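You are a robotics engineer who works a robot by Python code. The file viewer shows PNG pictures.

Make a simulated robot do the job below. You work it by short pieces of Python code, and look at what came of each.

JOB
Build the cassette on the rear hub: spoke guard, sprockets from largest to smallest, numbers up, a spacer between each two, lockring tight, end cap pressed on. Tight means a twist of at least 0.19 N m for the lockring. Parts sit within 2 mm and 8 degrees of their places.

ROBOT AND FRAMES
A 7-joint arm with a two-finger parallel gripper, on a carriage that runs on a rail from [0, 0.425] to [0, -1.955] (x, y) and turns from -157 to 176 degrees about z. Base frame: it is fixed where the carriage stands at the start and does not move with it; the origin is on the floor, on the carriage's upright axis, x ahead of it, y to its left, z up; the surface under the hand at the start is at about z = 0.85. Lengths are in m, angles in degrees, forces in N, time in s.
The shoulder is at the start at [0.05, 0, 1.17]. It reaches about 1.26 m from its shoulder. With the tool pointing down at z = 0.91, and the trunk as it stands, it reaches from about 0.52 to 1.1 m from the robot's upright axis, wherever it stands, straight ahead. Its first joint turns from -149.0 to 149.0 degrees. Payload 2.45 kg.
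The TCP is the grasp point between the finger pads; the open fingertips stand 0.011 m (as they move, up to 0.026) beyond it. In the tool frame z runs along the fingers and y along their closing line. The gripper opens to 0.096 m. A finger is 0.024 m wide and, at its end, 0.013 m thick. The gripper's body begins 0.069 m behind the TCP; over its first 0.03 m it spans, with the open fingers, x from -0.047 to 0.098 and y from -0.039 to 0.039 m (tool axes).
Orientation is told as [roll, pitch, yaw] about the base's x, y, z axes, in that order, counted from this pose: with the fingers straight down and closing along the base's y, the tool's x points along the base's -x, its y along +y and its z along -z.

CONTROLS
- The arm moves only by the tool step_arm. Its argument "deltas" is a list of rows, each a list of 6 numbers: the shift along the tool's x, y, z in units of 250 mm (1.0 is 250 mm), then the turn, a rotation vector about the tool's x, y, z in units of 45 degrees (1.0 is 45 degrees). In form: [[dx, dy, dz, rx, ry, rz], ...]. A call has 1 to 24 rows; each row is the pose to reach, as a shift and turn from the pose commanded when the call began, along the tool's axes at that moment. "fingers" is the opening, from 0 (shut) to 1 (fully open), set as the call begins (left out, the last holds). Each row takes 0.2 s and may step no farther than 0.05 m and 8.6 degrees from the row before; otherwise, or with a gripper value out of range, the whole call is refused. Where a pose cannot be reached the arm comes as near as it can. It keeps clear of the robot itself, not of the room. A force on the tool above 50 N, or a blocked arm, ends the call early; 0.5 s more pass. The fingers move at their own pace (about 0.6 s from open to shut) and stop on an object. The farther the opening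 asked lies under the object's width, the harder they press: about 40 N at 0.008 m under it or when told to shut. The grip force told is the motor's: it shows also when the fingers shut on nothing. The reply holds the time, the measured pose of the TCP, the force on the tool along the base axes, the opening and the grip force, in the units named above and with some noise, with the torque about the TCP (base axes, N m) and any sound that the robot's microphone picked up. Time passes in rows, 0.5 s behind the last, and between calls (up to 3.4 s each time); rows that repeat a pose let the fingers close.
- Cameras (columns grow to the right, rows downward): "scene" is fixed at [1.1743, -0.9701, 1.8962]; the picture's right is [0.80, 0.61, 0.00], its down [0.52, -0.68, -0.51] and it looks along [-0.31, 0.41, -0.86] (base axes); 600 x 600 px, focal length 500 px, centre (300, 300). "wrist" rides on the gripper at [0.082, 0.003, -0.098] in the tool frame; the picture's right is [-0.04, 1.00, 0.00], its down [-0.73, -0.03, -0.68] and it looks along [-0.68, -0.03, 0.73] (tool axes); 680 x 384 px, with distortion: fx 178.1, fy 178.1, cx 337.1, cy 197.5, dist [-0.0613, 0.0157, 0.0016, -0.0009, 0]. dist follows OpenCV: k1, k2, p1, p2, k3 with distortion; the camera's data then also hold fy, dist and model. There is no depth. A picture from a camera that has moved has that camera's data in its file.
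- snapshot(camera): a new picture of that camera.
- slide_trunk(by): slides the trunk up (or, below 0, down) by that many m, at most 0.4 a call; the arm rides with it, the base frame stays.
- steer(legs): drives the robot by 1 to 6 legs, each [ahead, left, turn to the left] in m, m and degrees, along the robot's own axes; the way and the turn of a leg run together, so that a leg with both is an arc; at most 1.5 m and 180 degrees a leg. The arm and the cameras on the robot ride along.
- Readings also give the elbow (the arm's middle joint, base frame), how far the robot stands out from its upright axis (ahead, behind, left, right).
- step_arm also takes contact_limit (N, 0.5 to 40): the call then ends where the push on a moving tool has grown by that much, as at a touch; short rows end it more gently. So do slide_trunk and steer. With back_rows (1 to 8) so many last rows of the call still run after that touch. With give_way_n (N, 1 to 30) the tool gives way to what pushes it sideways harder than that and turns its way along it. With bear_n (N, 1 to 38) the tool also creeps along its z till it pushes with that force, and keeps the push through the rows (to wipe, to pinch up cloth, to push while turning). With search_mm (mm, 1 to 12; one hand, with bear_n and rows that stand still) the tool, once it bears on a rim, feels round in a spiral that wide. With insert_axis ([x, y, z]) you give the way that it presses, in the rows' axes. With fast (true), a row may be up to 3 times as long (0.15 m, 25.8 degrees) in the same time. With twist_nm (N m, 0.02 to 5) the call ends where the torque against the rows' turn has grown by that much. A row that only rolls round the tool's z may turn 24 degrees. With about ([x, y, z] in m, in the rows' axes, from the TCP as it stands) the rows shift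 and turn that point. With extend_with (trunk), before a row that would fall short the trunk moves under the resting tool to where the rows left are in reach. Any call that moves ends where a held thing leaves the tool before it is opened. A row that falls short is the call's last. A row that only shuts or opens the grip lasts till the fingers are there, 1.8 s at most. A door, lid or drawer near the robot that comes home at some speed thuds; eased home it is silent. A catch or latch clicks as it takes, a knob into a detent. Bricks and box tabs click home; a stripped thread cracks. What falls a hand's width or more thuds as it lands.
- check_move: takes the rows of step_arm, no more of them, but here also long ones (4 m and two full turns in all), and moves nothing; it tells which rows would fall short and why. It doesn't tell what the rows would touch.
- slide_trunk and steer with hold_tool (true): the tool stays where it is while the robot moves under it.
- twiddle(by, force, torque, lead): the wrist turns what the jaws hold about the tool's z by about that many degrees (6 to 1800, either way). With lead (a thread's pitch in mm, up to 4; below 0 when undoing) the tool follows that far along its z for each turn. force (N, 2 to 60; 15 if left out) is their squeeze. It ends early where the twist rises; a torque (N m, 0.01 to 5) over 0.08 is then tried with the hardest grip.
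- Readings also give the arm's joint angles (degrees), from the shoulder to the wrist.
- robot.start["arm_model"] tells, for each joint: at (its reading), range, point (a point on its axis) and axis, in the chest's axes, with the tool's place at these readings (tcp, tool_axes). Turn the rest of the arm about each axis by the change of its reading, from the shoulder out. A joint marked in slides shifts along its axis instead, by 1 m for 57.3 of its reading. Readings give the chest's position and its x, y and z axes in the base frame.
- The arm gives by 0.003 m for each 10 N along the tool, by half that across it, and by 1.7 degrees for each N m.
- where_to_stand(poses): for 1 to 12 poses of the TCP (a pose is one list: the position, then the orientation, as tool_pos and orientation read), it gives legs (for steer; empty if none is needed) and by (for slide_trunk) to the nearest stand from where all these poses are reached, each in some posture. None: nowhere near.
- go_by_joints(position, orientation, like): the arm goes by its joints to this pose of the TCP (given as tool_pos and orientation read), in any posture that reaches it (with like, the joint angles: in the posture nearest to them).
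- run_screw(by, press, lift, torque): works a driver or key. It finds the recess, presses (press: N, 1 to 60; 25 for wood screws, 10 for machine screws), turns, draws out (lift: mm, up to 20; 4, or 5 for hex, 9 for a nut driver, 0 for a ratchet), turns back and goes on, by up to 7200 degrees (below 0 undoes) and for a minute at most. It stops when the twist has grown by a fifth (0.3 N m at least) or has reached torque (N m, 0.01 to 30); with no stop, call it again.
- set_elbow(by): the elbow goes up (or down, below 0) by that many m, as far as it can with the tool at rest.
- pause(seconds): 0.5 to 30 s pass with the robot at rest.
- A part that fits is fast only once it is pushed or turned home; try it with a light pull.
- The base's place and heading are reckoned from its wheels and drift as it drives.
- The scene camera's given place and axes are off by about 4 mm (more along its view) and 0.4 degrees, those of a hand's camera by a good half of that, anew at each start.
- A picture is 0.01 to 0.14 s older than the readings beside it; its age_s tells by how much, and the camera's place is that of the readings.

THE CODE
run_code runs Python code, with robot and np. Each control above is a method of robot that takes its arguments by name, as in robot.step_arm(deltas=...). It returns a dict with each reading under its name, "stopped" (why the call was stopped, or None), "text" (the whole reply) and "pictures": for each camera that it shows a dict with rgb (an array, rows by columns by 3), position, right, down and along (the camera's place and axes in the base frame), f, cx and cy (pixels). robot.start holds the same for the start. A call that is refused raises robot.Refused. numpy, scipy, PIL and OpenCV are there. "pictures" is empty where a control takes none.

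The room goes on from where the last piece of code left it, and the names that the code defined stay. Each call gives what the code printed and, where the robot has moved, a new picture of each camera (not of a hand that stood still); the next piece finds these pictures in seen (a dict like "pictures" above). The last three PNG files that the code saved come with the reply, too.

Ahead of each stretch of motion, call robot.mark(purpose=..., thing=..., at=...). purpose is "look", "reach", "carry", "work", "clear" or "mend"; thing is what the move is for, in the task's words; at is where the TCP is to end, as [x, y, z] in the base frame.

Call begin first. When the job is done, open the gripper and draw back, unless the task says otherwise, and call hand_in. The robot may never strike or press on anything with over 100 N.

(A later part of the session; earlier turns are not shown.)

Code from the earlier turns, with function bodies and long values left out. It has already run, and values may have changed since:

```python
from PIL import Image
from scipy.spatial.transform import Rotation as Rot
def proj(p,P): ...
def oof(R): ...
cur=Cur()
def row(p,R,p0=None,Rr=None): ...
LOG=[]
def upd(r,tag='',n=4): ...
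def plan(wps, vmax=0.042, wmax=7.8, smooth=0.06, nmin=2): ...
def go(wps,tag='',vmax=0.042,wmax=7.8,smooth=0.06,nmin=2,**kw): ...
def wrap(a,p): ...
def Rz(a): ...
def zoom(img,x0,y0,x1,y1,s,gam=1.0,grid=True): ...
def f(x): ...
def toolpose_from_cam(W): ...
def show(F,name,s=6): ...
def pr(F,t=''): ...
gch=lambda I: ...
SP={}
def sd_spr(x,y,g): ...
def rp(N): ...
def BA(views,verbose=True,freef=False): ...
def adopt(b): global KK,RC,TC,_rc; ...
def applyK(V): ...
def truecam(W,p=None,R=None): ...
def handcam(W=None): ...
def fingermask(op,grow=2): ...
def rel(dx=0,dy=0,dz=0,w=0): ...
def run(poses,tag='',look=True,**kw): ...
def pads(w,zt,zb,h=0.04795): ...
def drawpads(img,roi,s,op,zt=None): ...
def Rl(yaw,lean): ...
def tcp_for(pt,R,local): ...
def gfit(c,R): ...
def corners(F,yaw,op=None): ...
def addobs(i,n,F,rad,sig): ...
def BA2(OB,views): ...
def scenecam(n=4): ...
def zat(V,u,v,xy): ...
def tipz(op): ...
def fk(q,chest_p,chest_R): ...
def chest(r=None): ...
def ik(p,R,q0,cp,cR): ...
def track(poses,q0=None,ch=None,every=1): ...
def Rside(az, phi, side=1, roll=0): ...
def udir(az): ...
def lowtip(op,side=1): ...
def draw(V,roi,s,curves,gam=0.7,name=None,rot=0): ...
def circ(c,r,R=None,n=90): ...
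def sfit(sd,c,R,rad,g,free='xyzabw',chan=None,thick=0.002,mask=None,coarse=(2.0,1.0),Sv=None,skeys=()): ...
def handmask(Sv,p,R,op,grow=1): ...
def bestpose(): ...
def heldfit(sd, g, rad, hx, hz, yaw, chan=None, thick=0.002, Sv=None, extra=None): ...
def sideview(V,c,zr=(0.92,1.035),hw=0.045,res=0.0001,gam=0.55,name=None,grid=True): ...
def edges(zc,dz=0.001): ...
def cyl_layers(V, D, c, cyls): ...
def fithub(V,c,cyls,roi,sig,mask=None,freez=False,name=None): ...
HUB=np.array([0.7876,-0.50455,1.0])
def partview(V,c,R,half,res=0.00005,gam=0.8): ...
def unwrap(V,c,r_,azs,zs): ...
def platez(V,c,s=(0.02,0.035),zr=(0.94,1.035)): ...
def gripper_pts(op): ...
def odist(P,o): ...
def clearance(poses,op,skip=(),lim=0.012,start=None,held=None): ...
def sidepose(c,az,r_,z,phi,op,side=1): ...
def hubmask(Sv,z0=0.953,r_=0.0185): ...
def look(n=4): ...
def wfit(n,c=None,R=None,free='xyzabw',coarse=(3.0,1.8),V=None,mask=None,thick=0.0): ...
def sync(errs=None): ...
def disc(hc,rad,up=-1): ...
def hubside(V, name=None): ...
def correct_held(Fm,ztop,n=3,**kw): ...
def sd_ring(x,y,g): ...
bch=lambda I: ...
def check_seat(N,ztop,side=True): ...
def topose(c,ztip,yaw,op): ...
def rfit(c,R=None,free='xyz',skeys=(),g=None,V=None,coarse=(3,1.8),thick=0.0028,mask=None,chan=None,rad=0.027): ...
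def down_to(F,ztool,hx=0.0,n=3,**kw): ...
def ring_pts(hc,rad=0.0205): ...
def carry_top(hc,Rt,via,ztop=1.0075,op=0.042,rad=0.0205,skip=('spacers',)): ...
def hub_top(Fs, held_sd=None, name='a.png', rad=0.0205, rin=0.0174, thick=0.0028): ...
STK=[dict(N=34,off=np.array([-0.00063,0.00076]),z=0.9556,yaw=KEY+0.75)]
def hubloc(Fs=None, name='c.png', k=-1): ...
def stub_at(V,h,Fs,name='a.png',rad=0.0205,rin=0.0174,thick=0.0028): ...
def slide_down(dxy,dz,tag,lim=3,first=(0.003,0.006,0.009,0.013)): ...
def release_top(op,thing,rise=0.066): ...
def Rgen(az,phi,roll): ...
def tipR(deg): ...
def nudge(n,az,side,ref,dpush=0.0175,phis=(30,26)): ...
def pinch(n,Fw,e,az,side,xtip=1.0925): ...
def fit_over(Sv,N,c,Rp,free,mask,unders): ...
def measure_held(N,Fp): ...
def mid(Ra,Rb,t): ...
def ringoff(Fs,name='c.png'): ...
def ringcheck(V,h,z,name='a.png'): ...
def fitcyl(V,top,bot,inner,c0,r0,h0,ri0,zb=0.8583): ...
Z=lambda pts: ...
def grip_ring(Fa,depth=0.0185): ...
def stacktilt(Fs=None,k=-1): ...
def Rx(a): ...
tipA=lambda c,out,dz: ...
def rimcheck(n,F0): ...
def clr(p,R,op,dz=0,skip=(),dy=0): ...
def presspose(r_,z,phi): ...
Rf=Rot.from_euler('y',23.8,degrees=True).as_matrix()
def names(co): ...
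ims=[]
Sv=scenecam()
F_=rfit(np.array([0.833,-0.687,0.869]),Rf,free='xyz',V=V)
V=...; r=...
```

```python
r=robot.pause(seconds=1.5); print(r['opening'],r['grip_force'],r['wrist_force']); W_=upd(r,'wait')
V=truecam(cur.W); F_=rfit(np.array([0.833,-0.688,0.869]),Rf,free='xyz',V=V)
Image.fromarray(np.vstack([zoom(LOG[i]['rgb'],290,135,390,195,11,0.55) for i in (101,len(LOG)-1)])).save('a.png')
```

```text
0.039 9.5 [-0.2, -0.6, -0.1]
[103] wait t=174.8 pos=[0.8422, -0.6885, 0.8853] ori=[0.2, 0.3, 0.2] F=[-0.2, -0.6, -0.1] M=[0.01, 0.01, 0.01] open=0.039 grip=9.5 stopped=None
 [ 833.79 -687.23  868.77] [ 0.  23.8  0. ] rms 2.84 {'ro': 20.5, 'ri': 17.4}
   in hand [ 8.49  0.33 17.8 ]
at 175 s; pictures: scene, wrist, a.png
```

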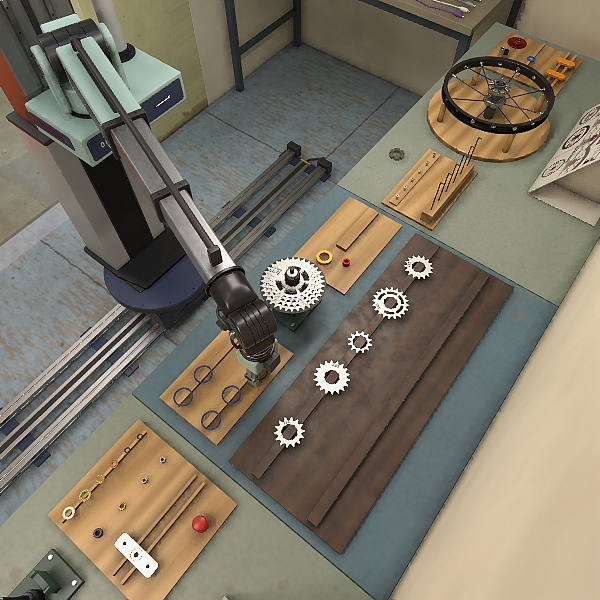

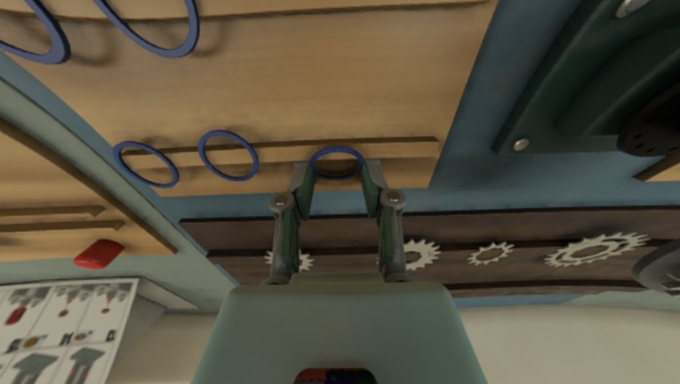

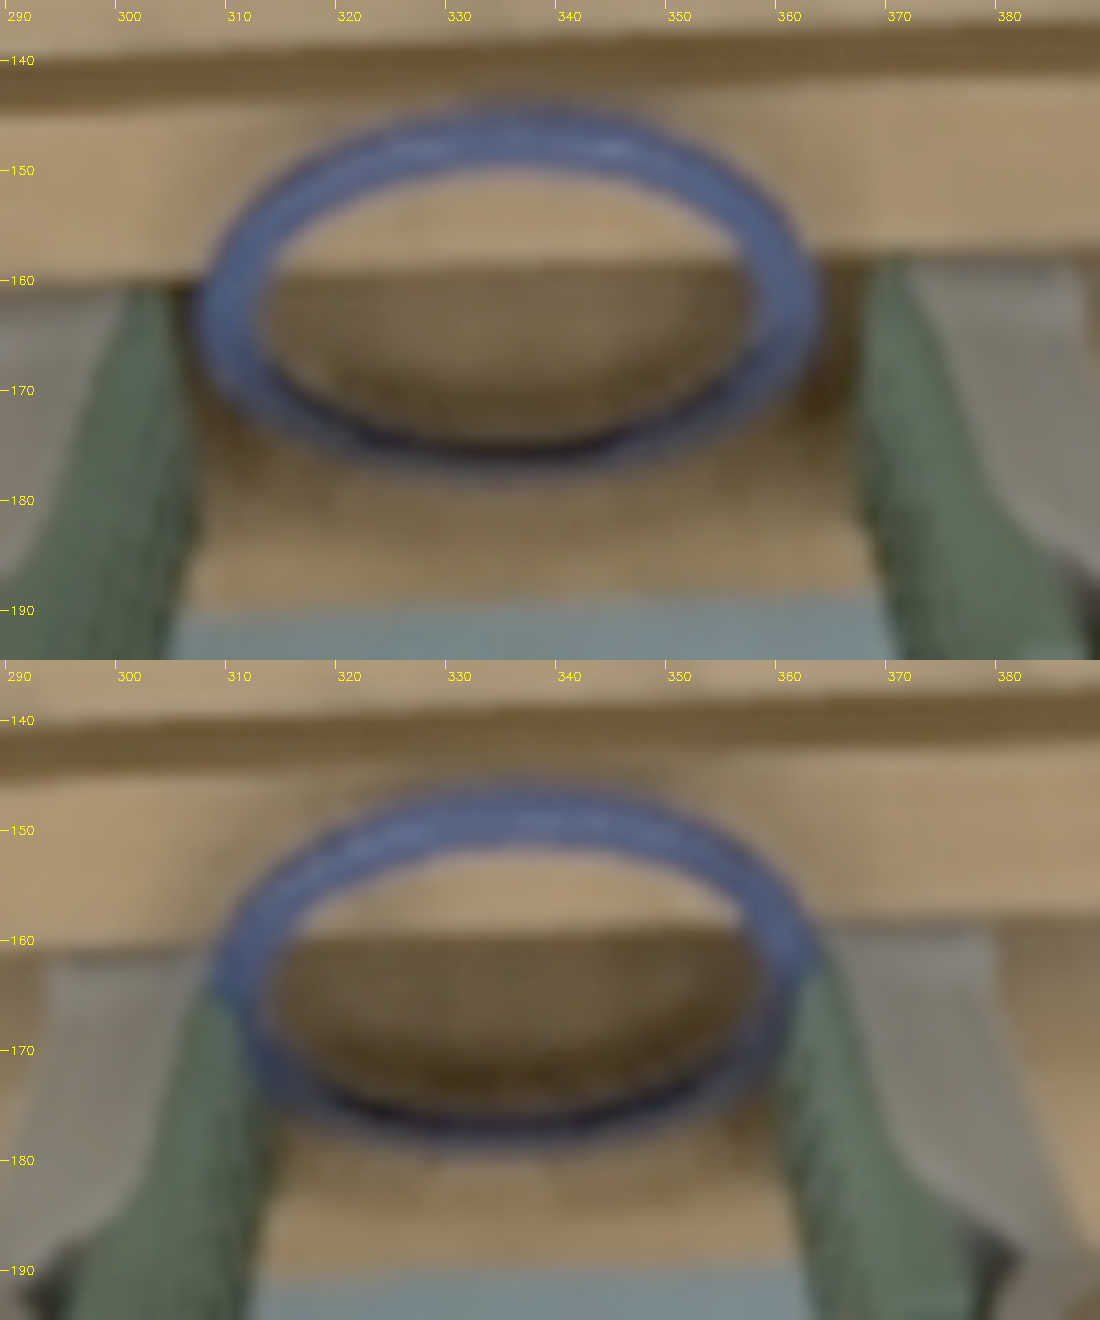

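```python
hc_=F_['hc']; hR_=F_['hR']
robot.mark(purpose='carry',thing='spacer',at=[HUB[0],HUB[1],0.995])
r=run([(cur.p+[0.0005,0,0.006],cur.R),(cur.p+[0.001,0,0.022],cur.R),(cur.p+[0,0,0.045],cur.R)],'lift')
V=truecam(cur.W); Fs=rfit(V['tp']+V['tR']@hc_,V['tR']@hR_,free='xyzab'); show(Fs,'a.png',8)
print(Fs['R'][:,2])
```

```text
[104] lift t=176.0 pos=[0.8455, -0.6882, 0.9321] ori=[0.2, 0.3, 0.2] F=[-0.3, 0.4, -0.5] M=[-0.03, 0.02, 0.03] open=0.039 grip=9.9 stopped=None
    cmd [ 843.5 -687.1  932.4] [-0.  0.  0.] cam-pose [ 843.7 -688.2  932.8] [0.13 0.39 0.18]
 [ 839.43 -688.3   902.26] [-1.2  32.58 -0.67] rms 3.66 {'ro': 20.5, 'ri': 17.4}
   in hand [ 4.1  -0.14 30.61]
[0.5386 0.0146 0.8424]
at 176 s; pictures: scene, wrist, a.png
```

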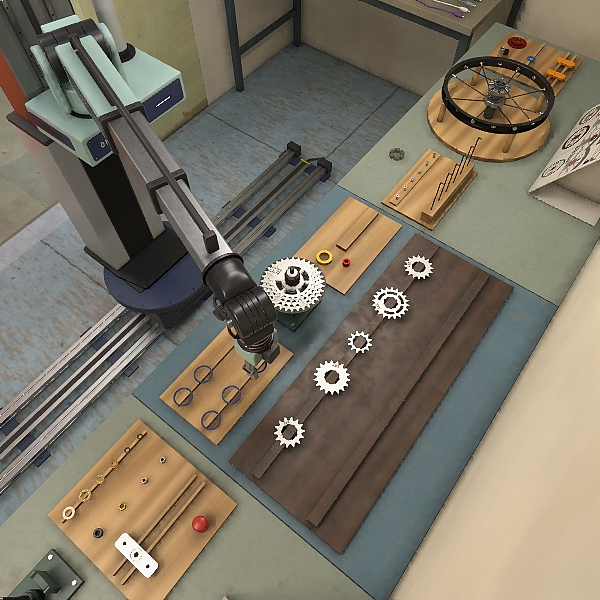

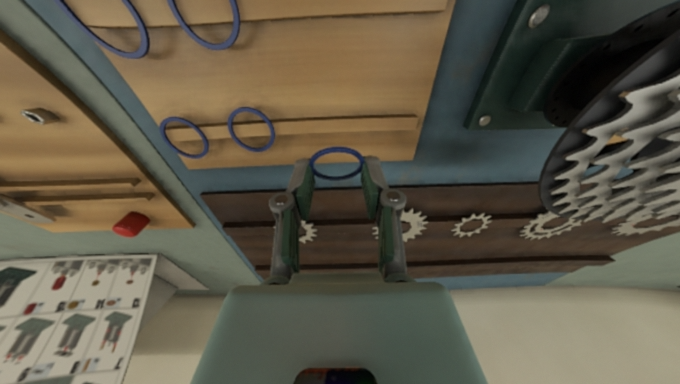

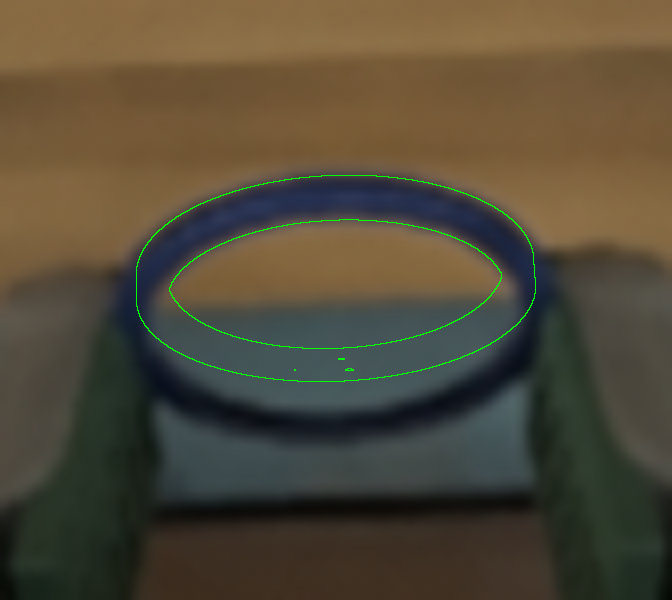

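```python
lum=lambda I: np.stack([I[...,1]*0.6+I[...,0]*0.4],-1)
lg=lambda I: 40*np.log(np.stack([I[...,1]*0.6+I[...,0]*0.4+5],-1))
for nm,ch in (('a.png',lum),('b.png',lg)):
    Fs=rfit(V['tp']+V['tR']@hc_,V['tR']@hR_,free='xyzab',coarse=(1.3,),chan=ch); show(Fs,nm,8)
```

```text
 [ 836.2  -688.32  913.7 ] [-1.95 22.08 -0.86] rms 5.67 {'ro': 20.5, 'ri': 17.4}
   in hand [ 7.41 -0.12 19.19]
 [ 837.02 -688.38  912.35] [-2.13 21.5  -0.92] rms 4.94 {'ro': 20.5, 'ri': 17.4}
   in hand [ 6.58 -0.18 20.53]
at 176 s; pictures: a.png, b.png
```

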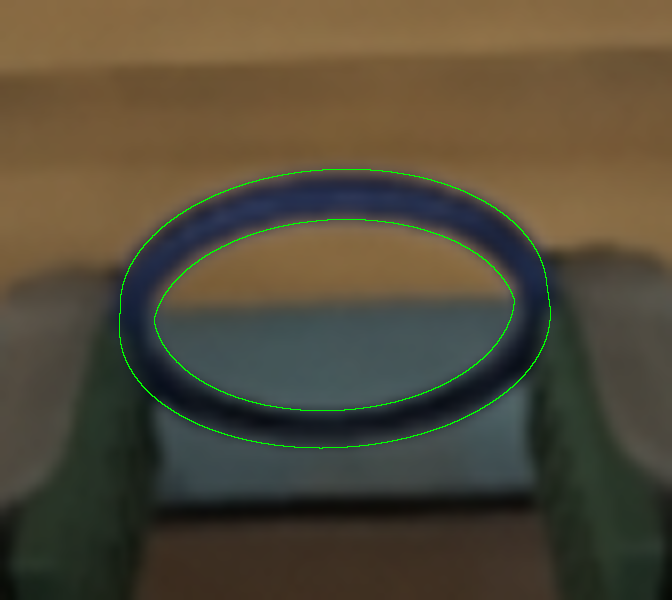

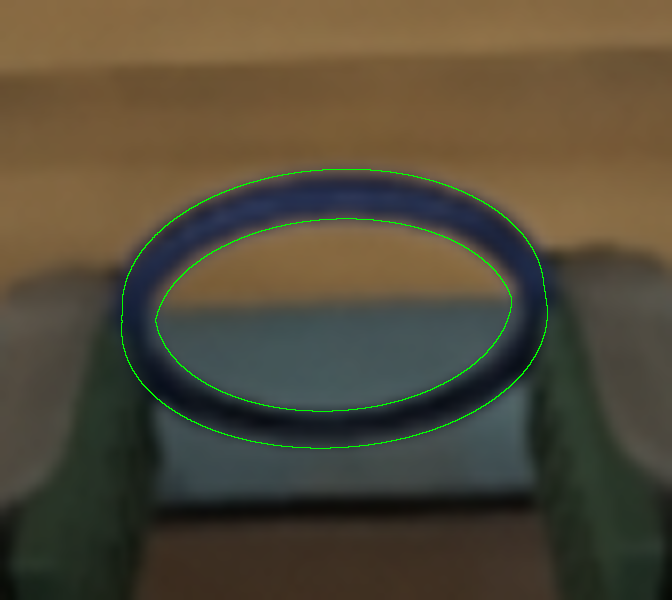

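```python
Fs['hc']=np.array([0.0082,0,0.0179]); Fs['hR']=V['tR'].T@Rot.from_euler('xy',[-1.2,22.8],degrees=True).as_matrix()
n_=cur.R@Fs['hR'][:,2]; ax_=np.cross(n_,[0,0,1]); Rt=Rot.from_rotvec(ax_/np.linalg.norm(ax_)*np.arccos(n_[2])).as_matrix()@cur.R; print(oof(Rt))
ps,ph=carry_top(Fs['hc'],Rt,[(cur.p+[-0.012,0.02,0.085],mid(cur.R,Rt,0.4))],ztop=1.0045,op=0.039)
r=run(ps,'spacer over hub')
V,h,d=ringoff(Fs)
Sv=scenecam(); c_=V['tp']+V['tR']@Fs['hc']-(h-HUB); uv=proj(Sv,c_[None])[0].astype(int)
draw(Sv,(uv[0]-22,uv[1]-22,uv[0]+22,uv[1]+22),20,[(circ(c_,0.0205),(0,255,0)),(circ(c_,0.0174),(0,255,0))],gam=1,name='b.png')
draw(V,(295,135,380,205),11,[(circ(V['tp']+V['tR']@Fs['hc'],0.0205,V['tR']@Fs['hR']),(0,255,0)),(circ(h,0.0122),(255,255,0)),(circ(h-[0,0,0.0067],0.017),(255,255,0))],gam=0.6,name='a.png')
```

```text
[  1.3547 -22.4092  -0.2684]
clearance: {'held-hub': (np.float64(0.3), 10), 'finger-hub': (np.float64(1.8), 10), 'finger-axle': (np.float64(6.0), 7), 'held-axle': (np.float64(7.5), 7)}
[105] spacer over hub t=178.8 pos=[0.7881, -0.5079, 1.0231] ori=[1.6, -22.3, -0.2] F=[-0.1, 0.6, -0.1] M=[-0.01, 0.01, 0.02] open=0.039 grip=9.2 stopped=None
    cmd [ 788.4 -505.  1024.2] [  1.35 -22.41  -0.27] cam-pose [ 788.7 -507.  1024.4] [  1.55 -22.25  -0.33]
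stack in view [-1.05 -0.42 -0.45] yaw -0.00 rms 8.2
ring - hub [ 1.35 -1.55  5.18]
at 179 s; pictures: scene, wrist, c.png, b.png, a.png
```

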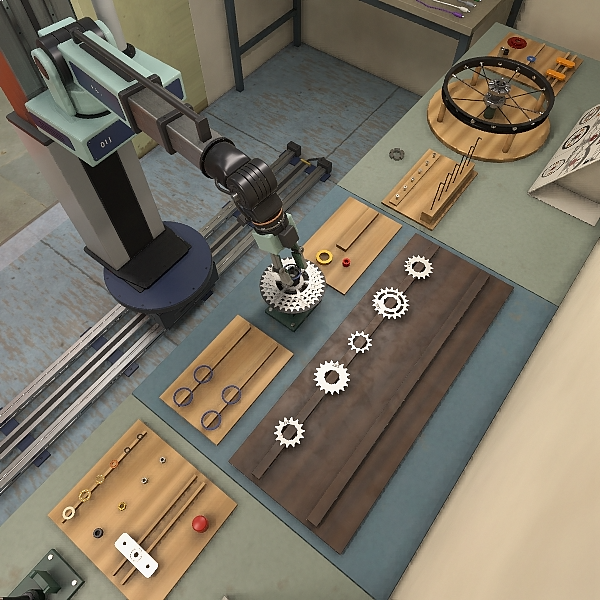

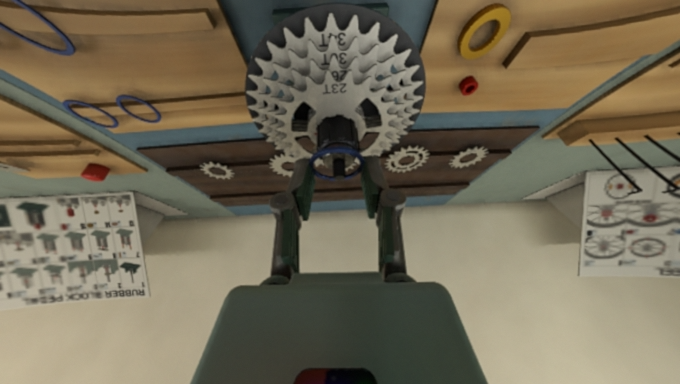

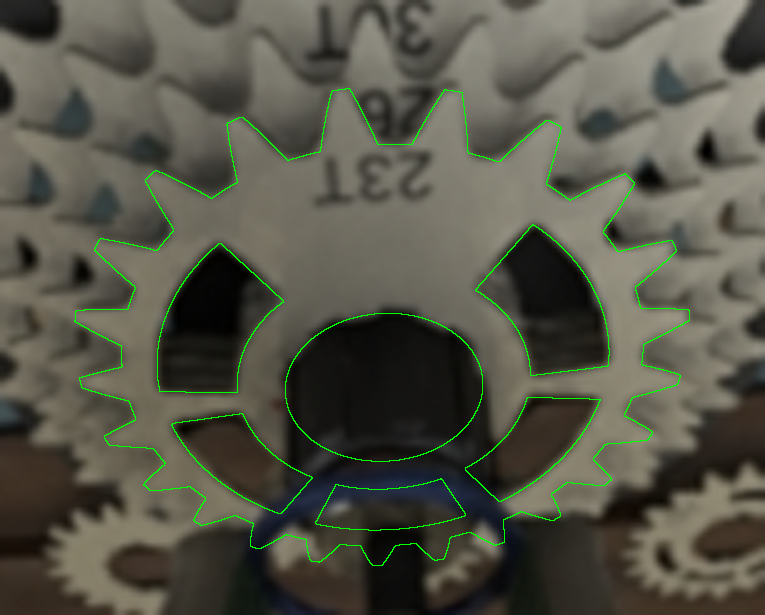

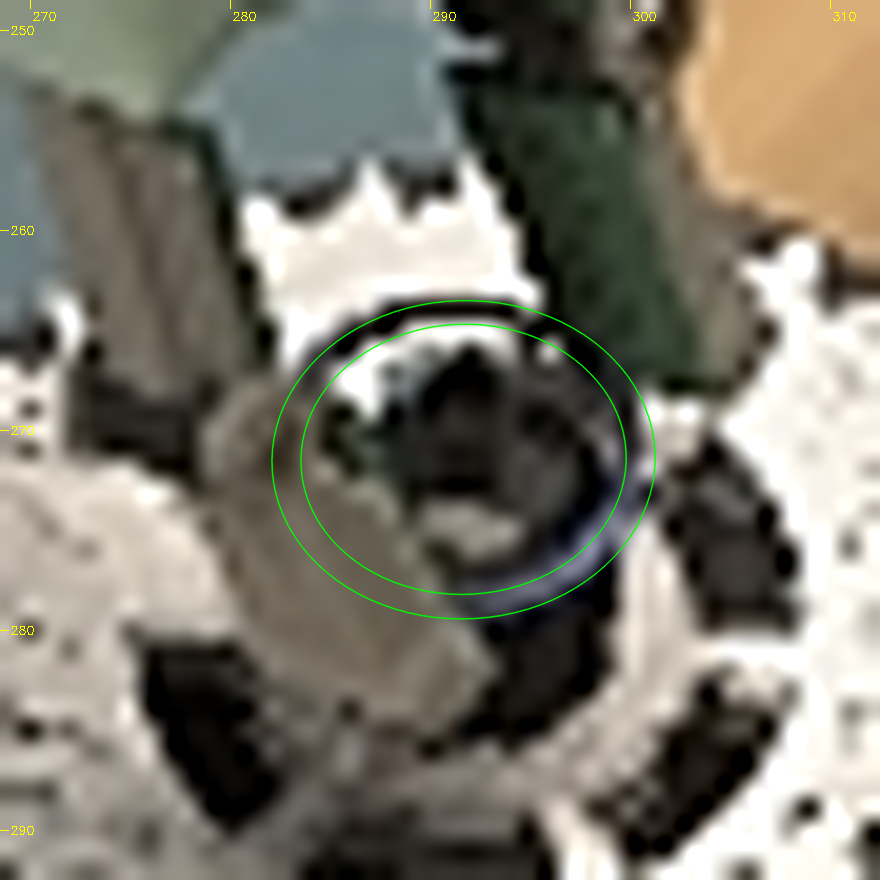

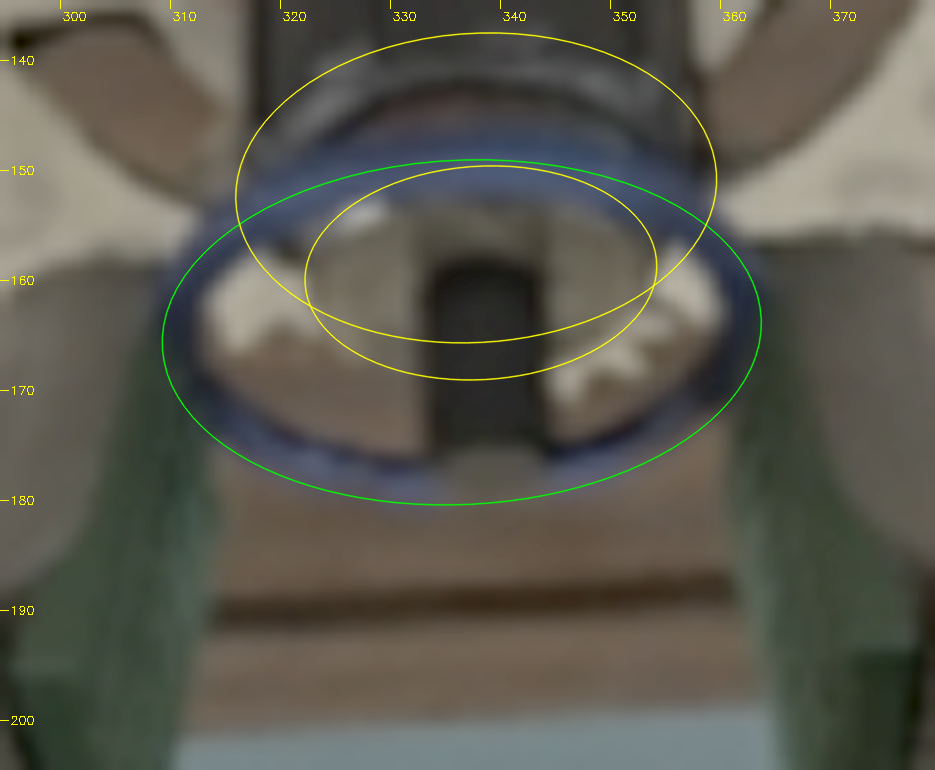

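```python
p0=cur.p+np.array([-0.0013,0.0009,0])
r=run([(p0-[0,0,0.003],cur.R),(p0-[0,0,d[2]+0.0015],cur.R)],'centre spacer')
V,h,d=ringoff(Fs)
def lowgap(V,h,op):
    P=V['tp']+gripper_pts(op)['finger']@V['tR'].T; return P[:,2].min()-(h[2]-1)-STK[-1]['z']
if np.linalg.norm(d[:2])<0.0014:
    gap=lowgap(V,h,0.039); print('gap',gap)
    r=slide_down(-d[:2]*np.array([0.9,0.4]),gap-0.001,'spacer down',lim=4.5,first=(0.001,0.003,0.006,0.010))
    V,h,d=ringoff(Fs); print('gap',lowgap(V,h,0.039))
draw(V,(295,125,380,215),10,[(circ(V['tp']+V['tR']@Fs['hc'],0.0205,V['tR']@Fs['hR']),(0,255,0))],gam=0.5,name='a.png')
```

```text
[106] centre spacer t=179.7 pos=[0.7867, -0.5045, 1.0167] ori=[1.6, -22.3, -0.2] F=[0.9, 0.6, -0.6] M=[-0.01, -0.02, 0.0] open=0.039 grip=9.2 stopped=None
    cmd [ 787.1 -504.1 1017.5] [  1.35 -22.41  -0.27] cam-pose [ 786.5 -503.6 1017.3] [  1.63 -22.2   -0.34]
stack in view [-1.55  0.73 -0.26] yaw -0.05 rms 7.9
ring - hub [-0.41  0.76 -2.09]
gap 0.018136261483976734
[107] spacer down t=181.3 pos=[0.7866, -0.5055, 1.0129] ori=[1.7, -22.5, -0.3] F=[0.6, -0.9, -0.4] M=[-0.03, -0.02, 0.0] open=0.039 grip=10.3 stopped=stopped in row 5: the force on the tool changed by as much as was asked; the commanded pose now lies on the row's line, as far along as the tool got
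    cmd [ 787.4 -504.4 1012.9] [  1.35 -22.41  -0.27] cam-pose [ 787.  -504.7 1012.4] [  1.61 -22.44  -0.31]
stack in view [-2.01  0.26 -0.45] yaw 0.06 rms 8.5
ring - hub [ 0.68  0.13 -6.83]
gap 0.013406619376055251
at 181 s; pictures: scene, wrist, c.png, a.png
```

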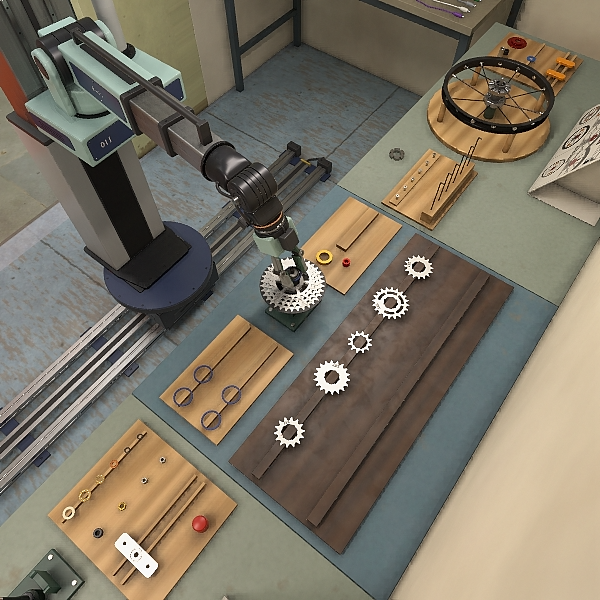

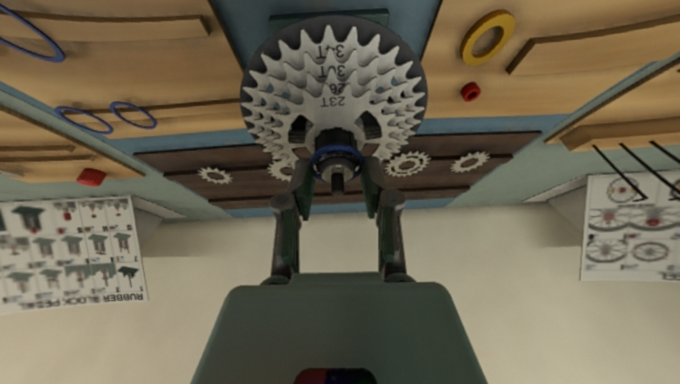

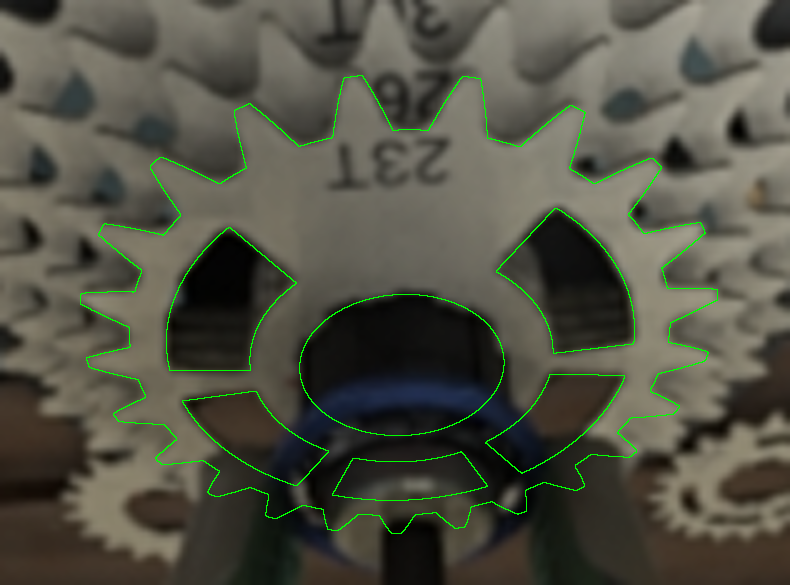

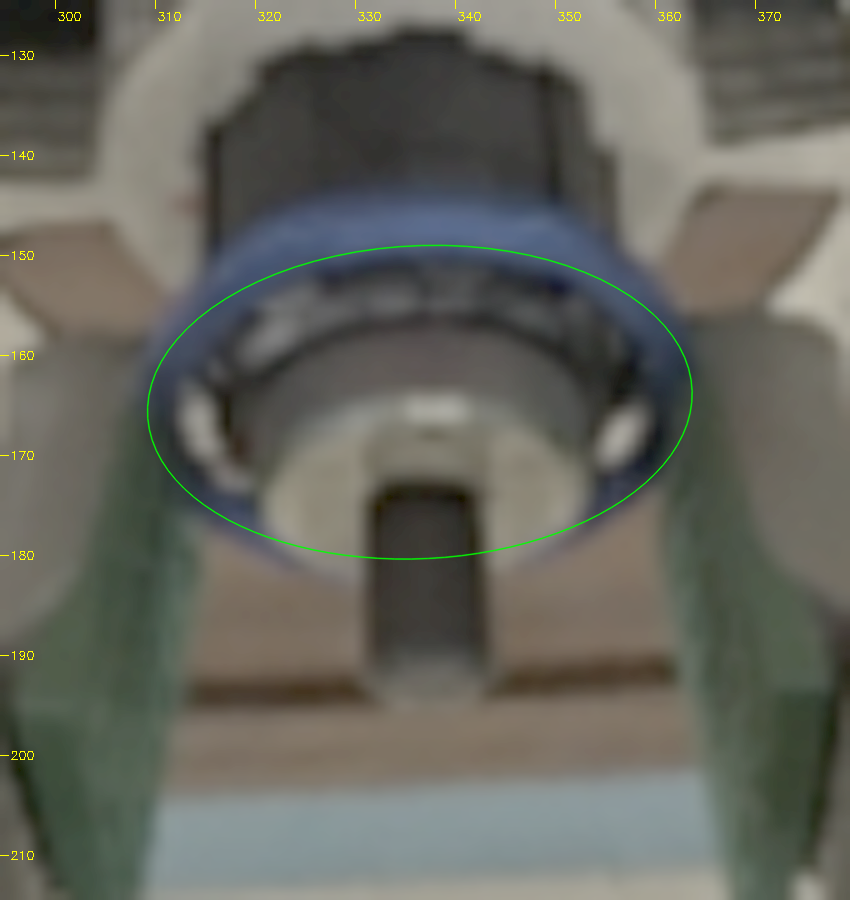

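```python
c0=cur.p+cur.R@Fs['hc']; gap=lowgap(V,h,0.039)
def about(c,R): return (tcp_for(c,R,Fs['hc']),R)
Ryb=lambda a_: Rot.from_euler('y',a_,degrees=True).as_matrix()
ps=[about(c0+[dx_,0,-z_],Ryb(a_)@cur.R) for dx_,z_,a_ in [(0.0013,-0.0003,0),(0.0013,0.001,3),(0.0012,0.003,6.5),(0.0011,0.007,7),(0.0011,0.0125,7)]]
r=run(ps,'spacer down',contact_limit=5)
V,h,d=ringoff(Fs); print('gap',lowgap(V,h,0.039))
draw(V,(295,125,380,215),10,[(circ(V['tp']+V['tR']@Fs['hc'],0.0205),(0,255,0))],gam=0.5,name='a.png')
```

```text
[108] spacer down t=182.8 pos=[0.79, -0.5054, 0.9997] ori=[1.6, -15.2, -0.3] F=[1.8, 1.3, 0.9] M=[0.05, -0.05, 0.0] open=0.039 grip=10.2 stopped=None
    cmd [ 790.9 -504.4 1000.2] [  1.32 -15.41  -0.26] cam-pose [ 791.1 -504.2 1000.8] [  1.61 -15.25  -0.23]
stack in view [-0.64  0.98  0.39] yaw 0.06 rms 9.2
ring - hub [  0.93  -0.07 -19.04]
gap 0.0012739023848287179
at 183 s; pictures: scene, wrist, c.png, a.png
```

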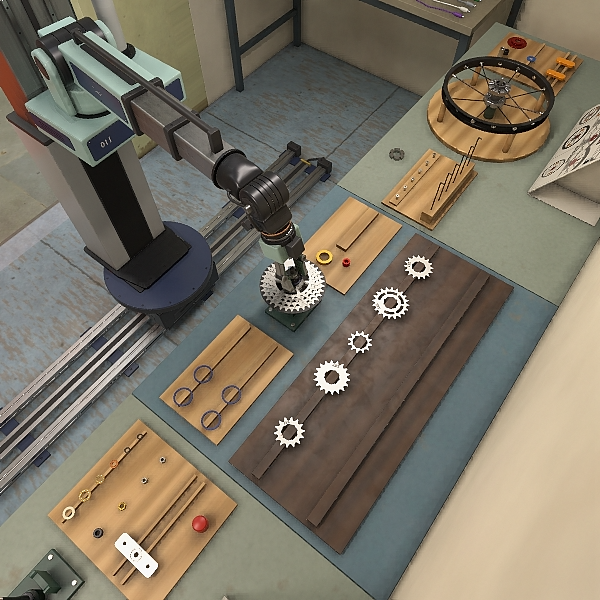

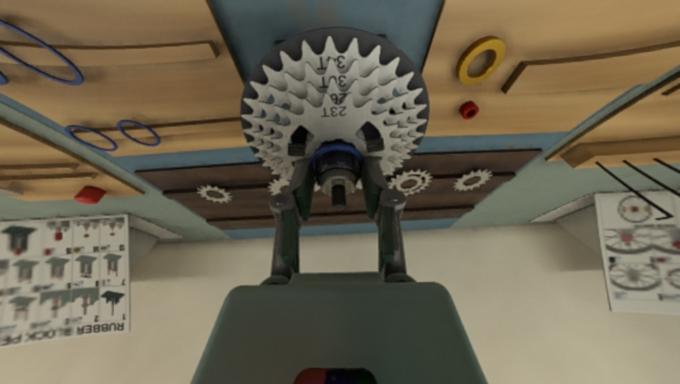

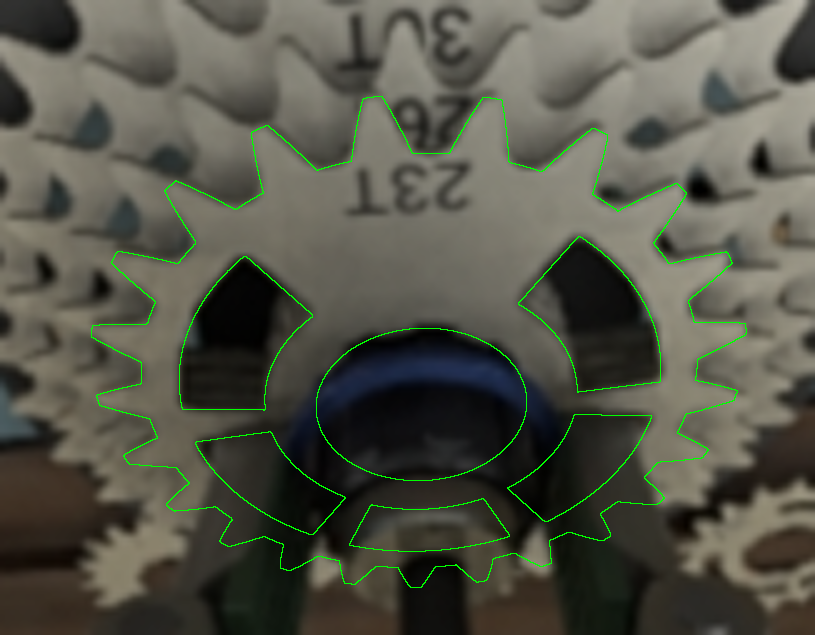

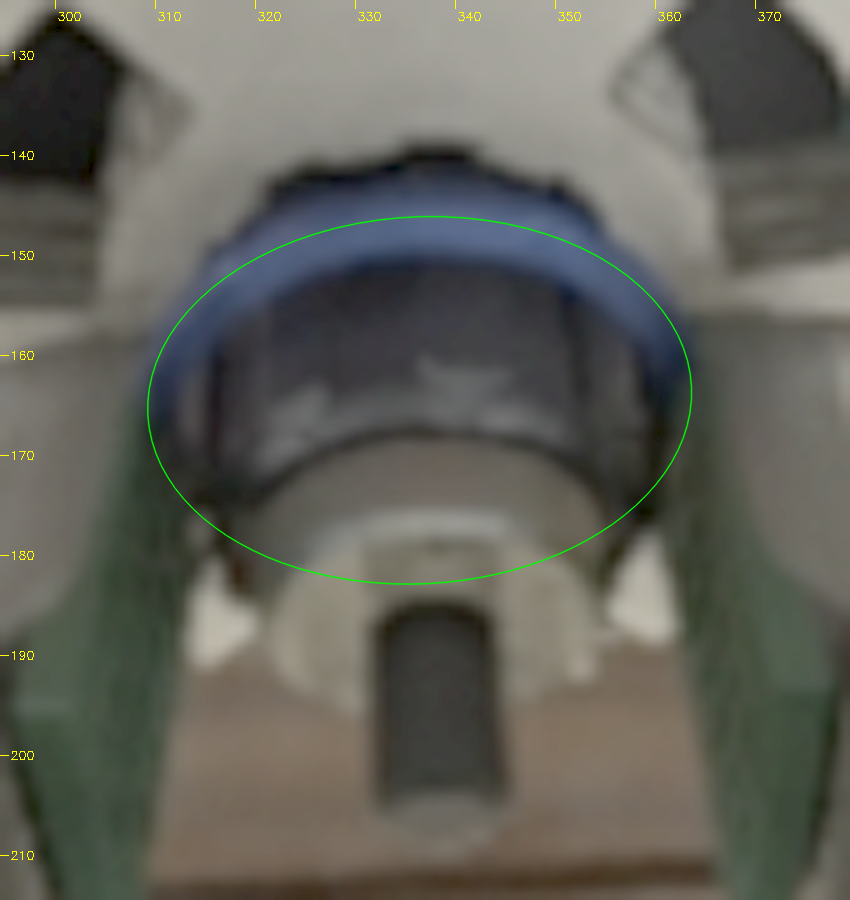

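```python
up_=(cur.p+[0.004,0,0.052],Rl(6,-4))
robot.mark(purpose='clear',thing='spacer',at=list(up_[0]))
run([rel()],'release',fingers=0.051/0.096,look=False)
r=go([up_],'rise',vmax=0.03)
V,h=hubloc(); stacktilt(); ringcheck(V,h,STK[-1]['z']+0.0027)
```

```text
[109] release t=183.3 pos=[0.7902, -0.505, 0.9986] ori=[1.6, -15.2, -0.3] F=[-0.3, 0.0, 0.3] M=[0.0, 0.03, -0.02] open=0.051 grip=0.7 stopped=None
    ['mean force: [1.16, 0.25, 0.3]']
    cmd [ 790.9 -504.4 1000.2] [  1.32 -15.41  -0.26] cam-pose [ 789.  -504.1  999.1] [  1.56 -15.33  -0.3 ]
[110] rise t=184.5 pos=[0.7949, -0.5044, 1.0492] ori=[0.0, -3.7, 6.1] F=[0.0, 0.1, -0.4] M=[0.03, 0.01, -0.04] open=0.051 grip=0.0 stopped=None
    cmd [ 794.9 -504.4 1052.2] [-0. -4.  6.] cam-pose [ 793.4 -504.5 1051.2] [-0.03 -3.66  6.03]
stack in view [-2.22  0.11  0.62] yaw 0.09 rms 9.9
23 free fit [-2.2   0.12  0.59] [  0.05  -0.03 -89.61] rms 9.9
at 185 s; pictures: scene, wrist, c.png, a.png
```

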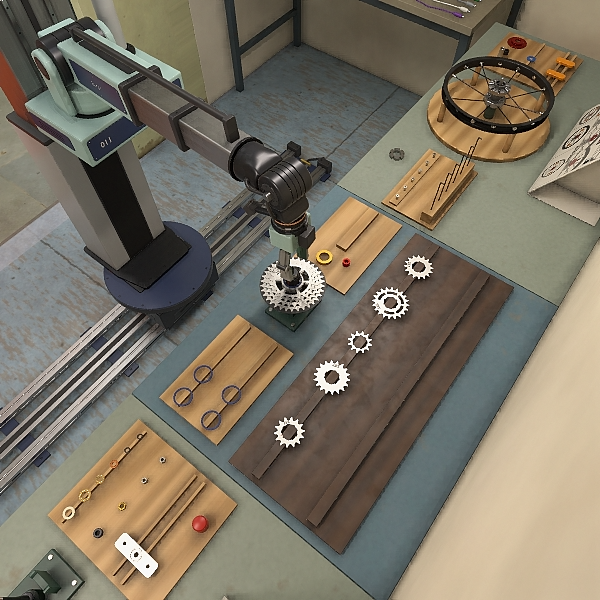

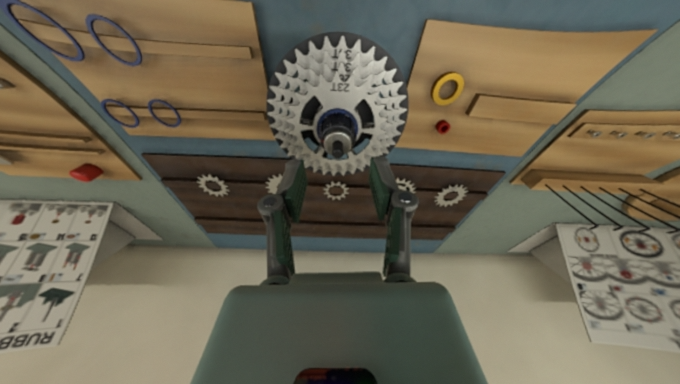

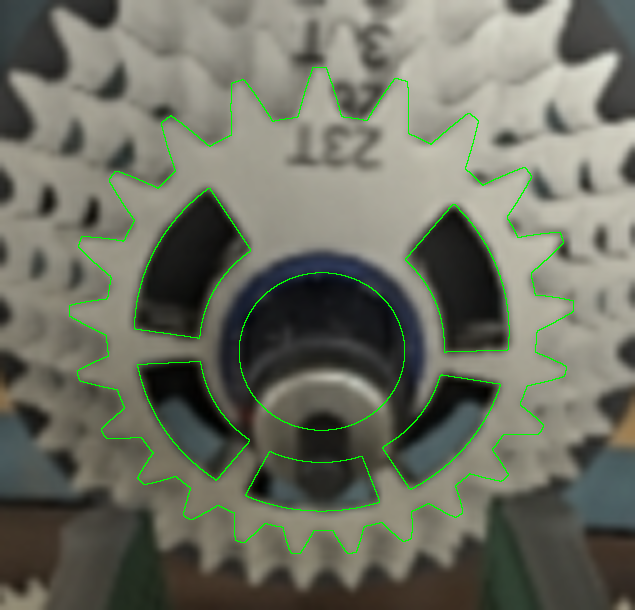

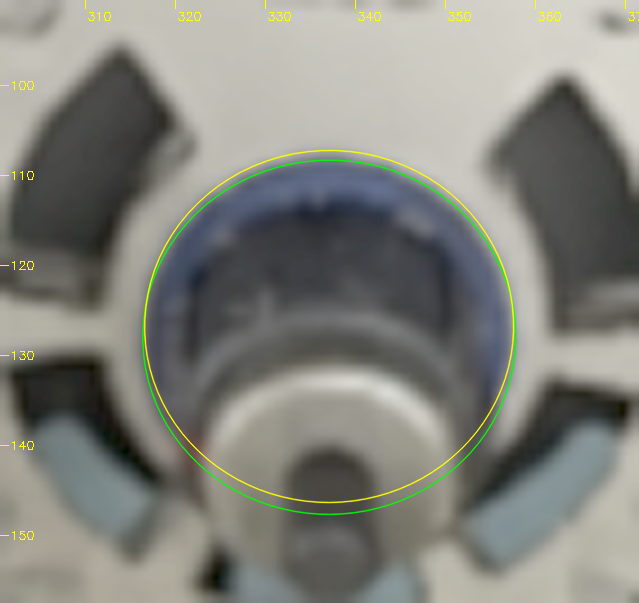

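```python
def dia(N): return 2*(rp(N)+0.0033)
def to_sprocket(n,yaw,op,via=None):
    sp=SP[n]; a=topose(sp['c'],0.886,yaw,op); u=np.r_[(a[0]-cur.p)[:2],0]; L=np.linalg.norm(u); u/=L
    wps=via or [(cur.p+u*0.10+[0,0,-0.005],mid(cur.R,a[1],0.4)),(a[0]-u*0.012+[0,0,0.045],mid(cur.R,a[1],0.93))]
    ps=plan(wps+[a],smooth=0.05); clearance(ps,op,lim=0.015); print(len(ps),'rows')
    t=robot.check_move(deltas=[row(p,R) for p,R in ps])['text']; print(t)
    if t!='every row is in reach': return None
    robot.mark(purpose='reach',thing='sprocket (%d teeth)'%sp['N'],at=list(a[0]-[0,0,0.018]))
    run(ps,'above %dT'%sp['N'],fingers=min(1,op/0.096))
    Fa=wfit(n,coarse=(4,2.5,1.5)); show(Fa,'a.png',7); print('in hand',Fa['hc']*1000); return Fa
Fa=to_sprocket('E',70,0.096)
```

```text
clearance: {'finger-E': (np.float64(13.9), 10)}
11 rows
every row is in reach
[111] above 20T t=187.2 pos=[0.9687, -0.3634, 0.8981] ori=[0.3, 0.0, 70.0] F=[0.4, -0.5, -0.7] M=[0.0, 0.03, 0.01] open=0.0959 grip=0.0 stopped=None
    cmd [ 971.  -364.4  897.3] [ 0.  0. 70.] cam-pose [ 968.7 -364.5  895.8] [ 0.36  0.   69.88]
E [ 971.84 -366.47  871.16] [  0.05   0.16 -34.95] vs stored [ 0.79 -2.05 -1.53] rms 6.2
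in hand [ 0.7609 -3.7343 24.6013]
at 187 s; pictures: scene, wrist, a.png
```

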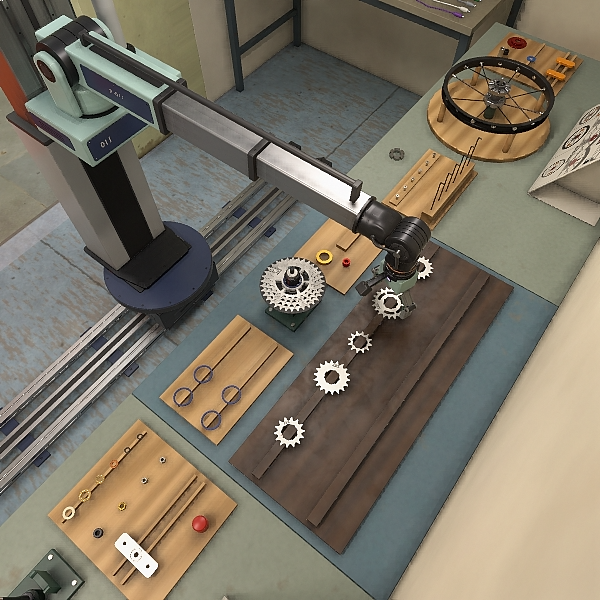

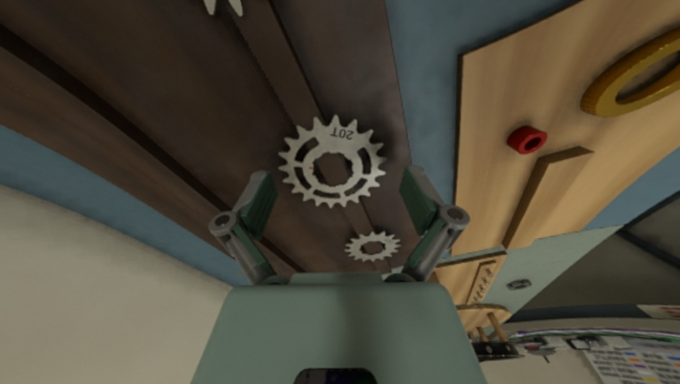

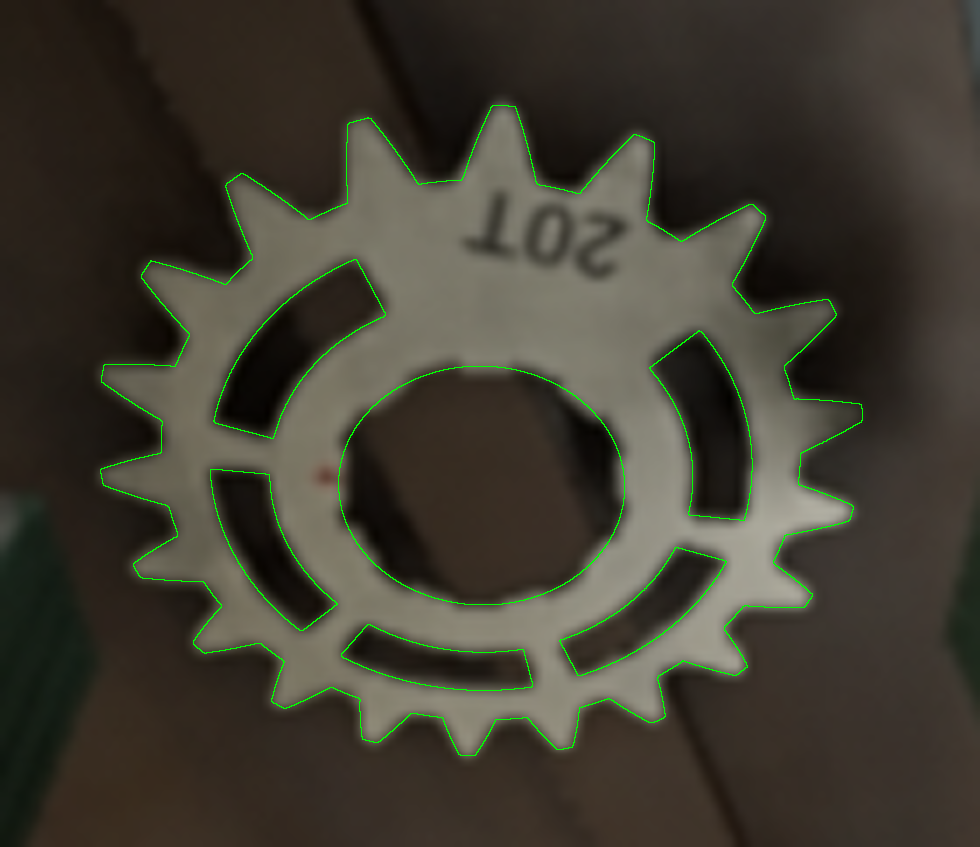

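```python
def grip_sprocket(n,Fa,over=0.0075):
    N=SP[n]['N']; depth=tipz(dia(N))-over
    r=down_to(Fa,depth,n=3)
    V=truecam(cur.W); F_=wfit(n,V['tp']+V['tR']@[0,0,depth],Fa['R'],coarse=(3,1.8)); print('in hand',F_['hc']*1000,'want z',depth*1000)
    if F_['hc'][2]>depth+0.0015 or abs(F_['ori'][:2]).max()>1.5: print('not deep enough or tilted'); show(F_,'a.png',7); return None
    r=run([rel()],'grip',fingers=(dia(N)-0.007)/0.096)
    V=truecam(cur.W); Fs=wfit(n,V['tp']+V['tR']@(F_['hc']*[1,0,1]),F_['R'],coarse=(2.2,1.5)); show(Fs,'a.png',7); print('in hand',Fs['hc']*1000)
    Fs['rad']=dia(N)/2; Fs['n']=n; Fs['op']=r['opening']
    if r['grip_force']<15 or abs(Fs['ori'][:2]).max()>2: print('poor grip'); return None
    return Fs
Fs=grip_sprocket('E',Fa)
```

```text
[112] down round part t=188.3 pos=[0.9724, -0.3675, 0.879] ori=[0.3, -0.1, 70.0] F=[-0.3, 0.5, 0.1] M=[0.02, -0.03, -0.01] open=0.0959 grip=0.0 stopped=None
    cmd [ 974.3 -366.4  880.2] [ 0.  0. 70.] cam-pose [ 971.8 -366.4  879.4] [ 0.29 -0.06 69.93]
E [ 971.59 -366.12  872.62] [  0.11   0.08 -34.81] vs stored [ 0.54 -1.7  -0.07] rms 6.2
in hand [-0.2171  0.3005  6.7543] want z 7.4640934418124525
[113] grip t=189.5 pos=[0.9724, -0.3674, 0.879] ori=[0.3, -0.1, 70.0] F=[0.0, 0.4, 0.5] M=[0.01, -0.01, -0.01] open=0.0852 grip=15.7 stopped=None
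    ['mean force: [-0.02, -0.18, 0.29]']
    cmd [ 974.3 -366.4  880.2] [ 0.  0. 70.] cam-pose [ 971.8 -366.3  879.5] [ 0.28 -0.07 69.93]
E [ 971.71 -366.1   872.7 ] [ -0.07   0.28 -34.87] vs stored [ 0.66 -1.68  0.01] rms 6.5
in hand [-0.1532  0.1721  6.7921]
at 190 s; pictures: scene, wrist, a.png
```

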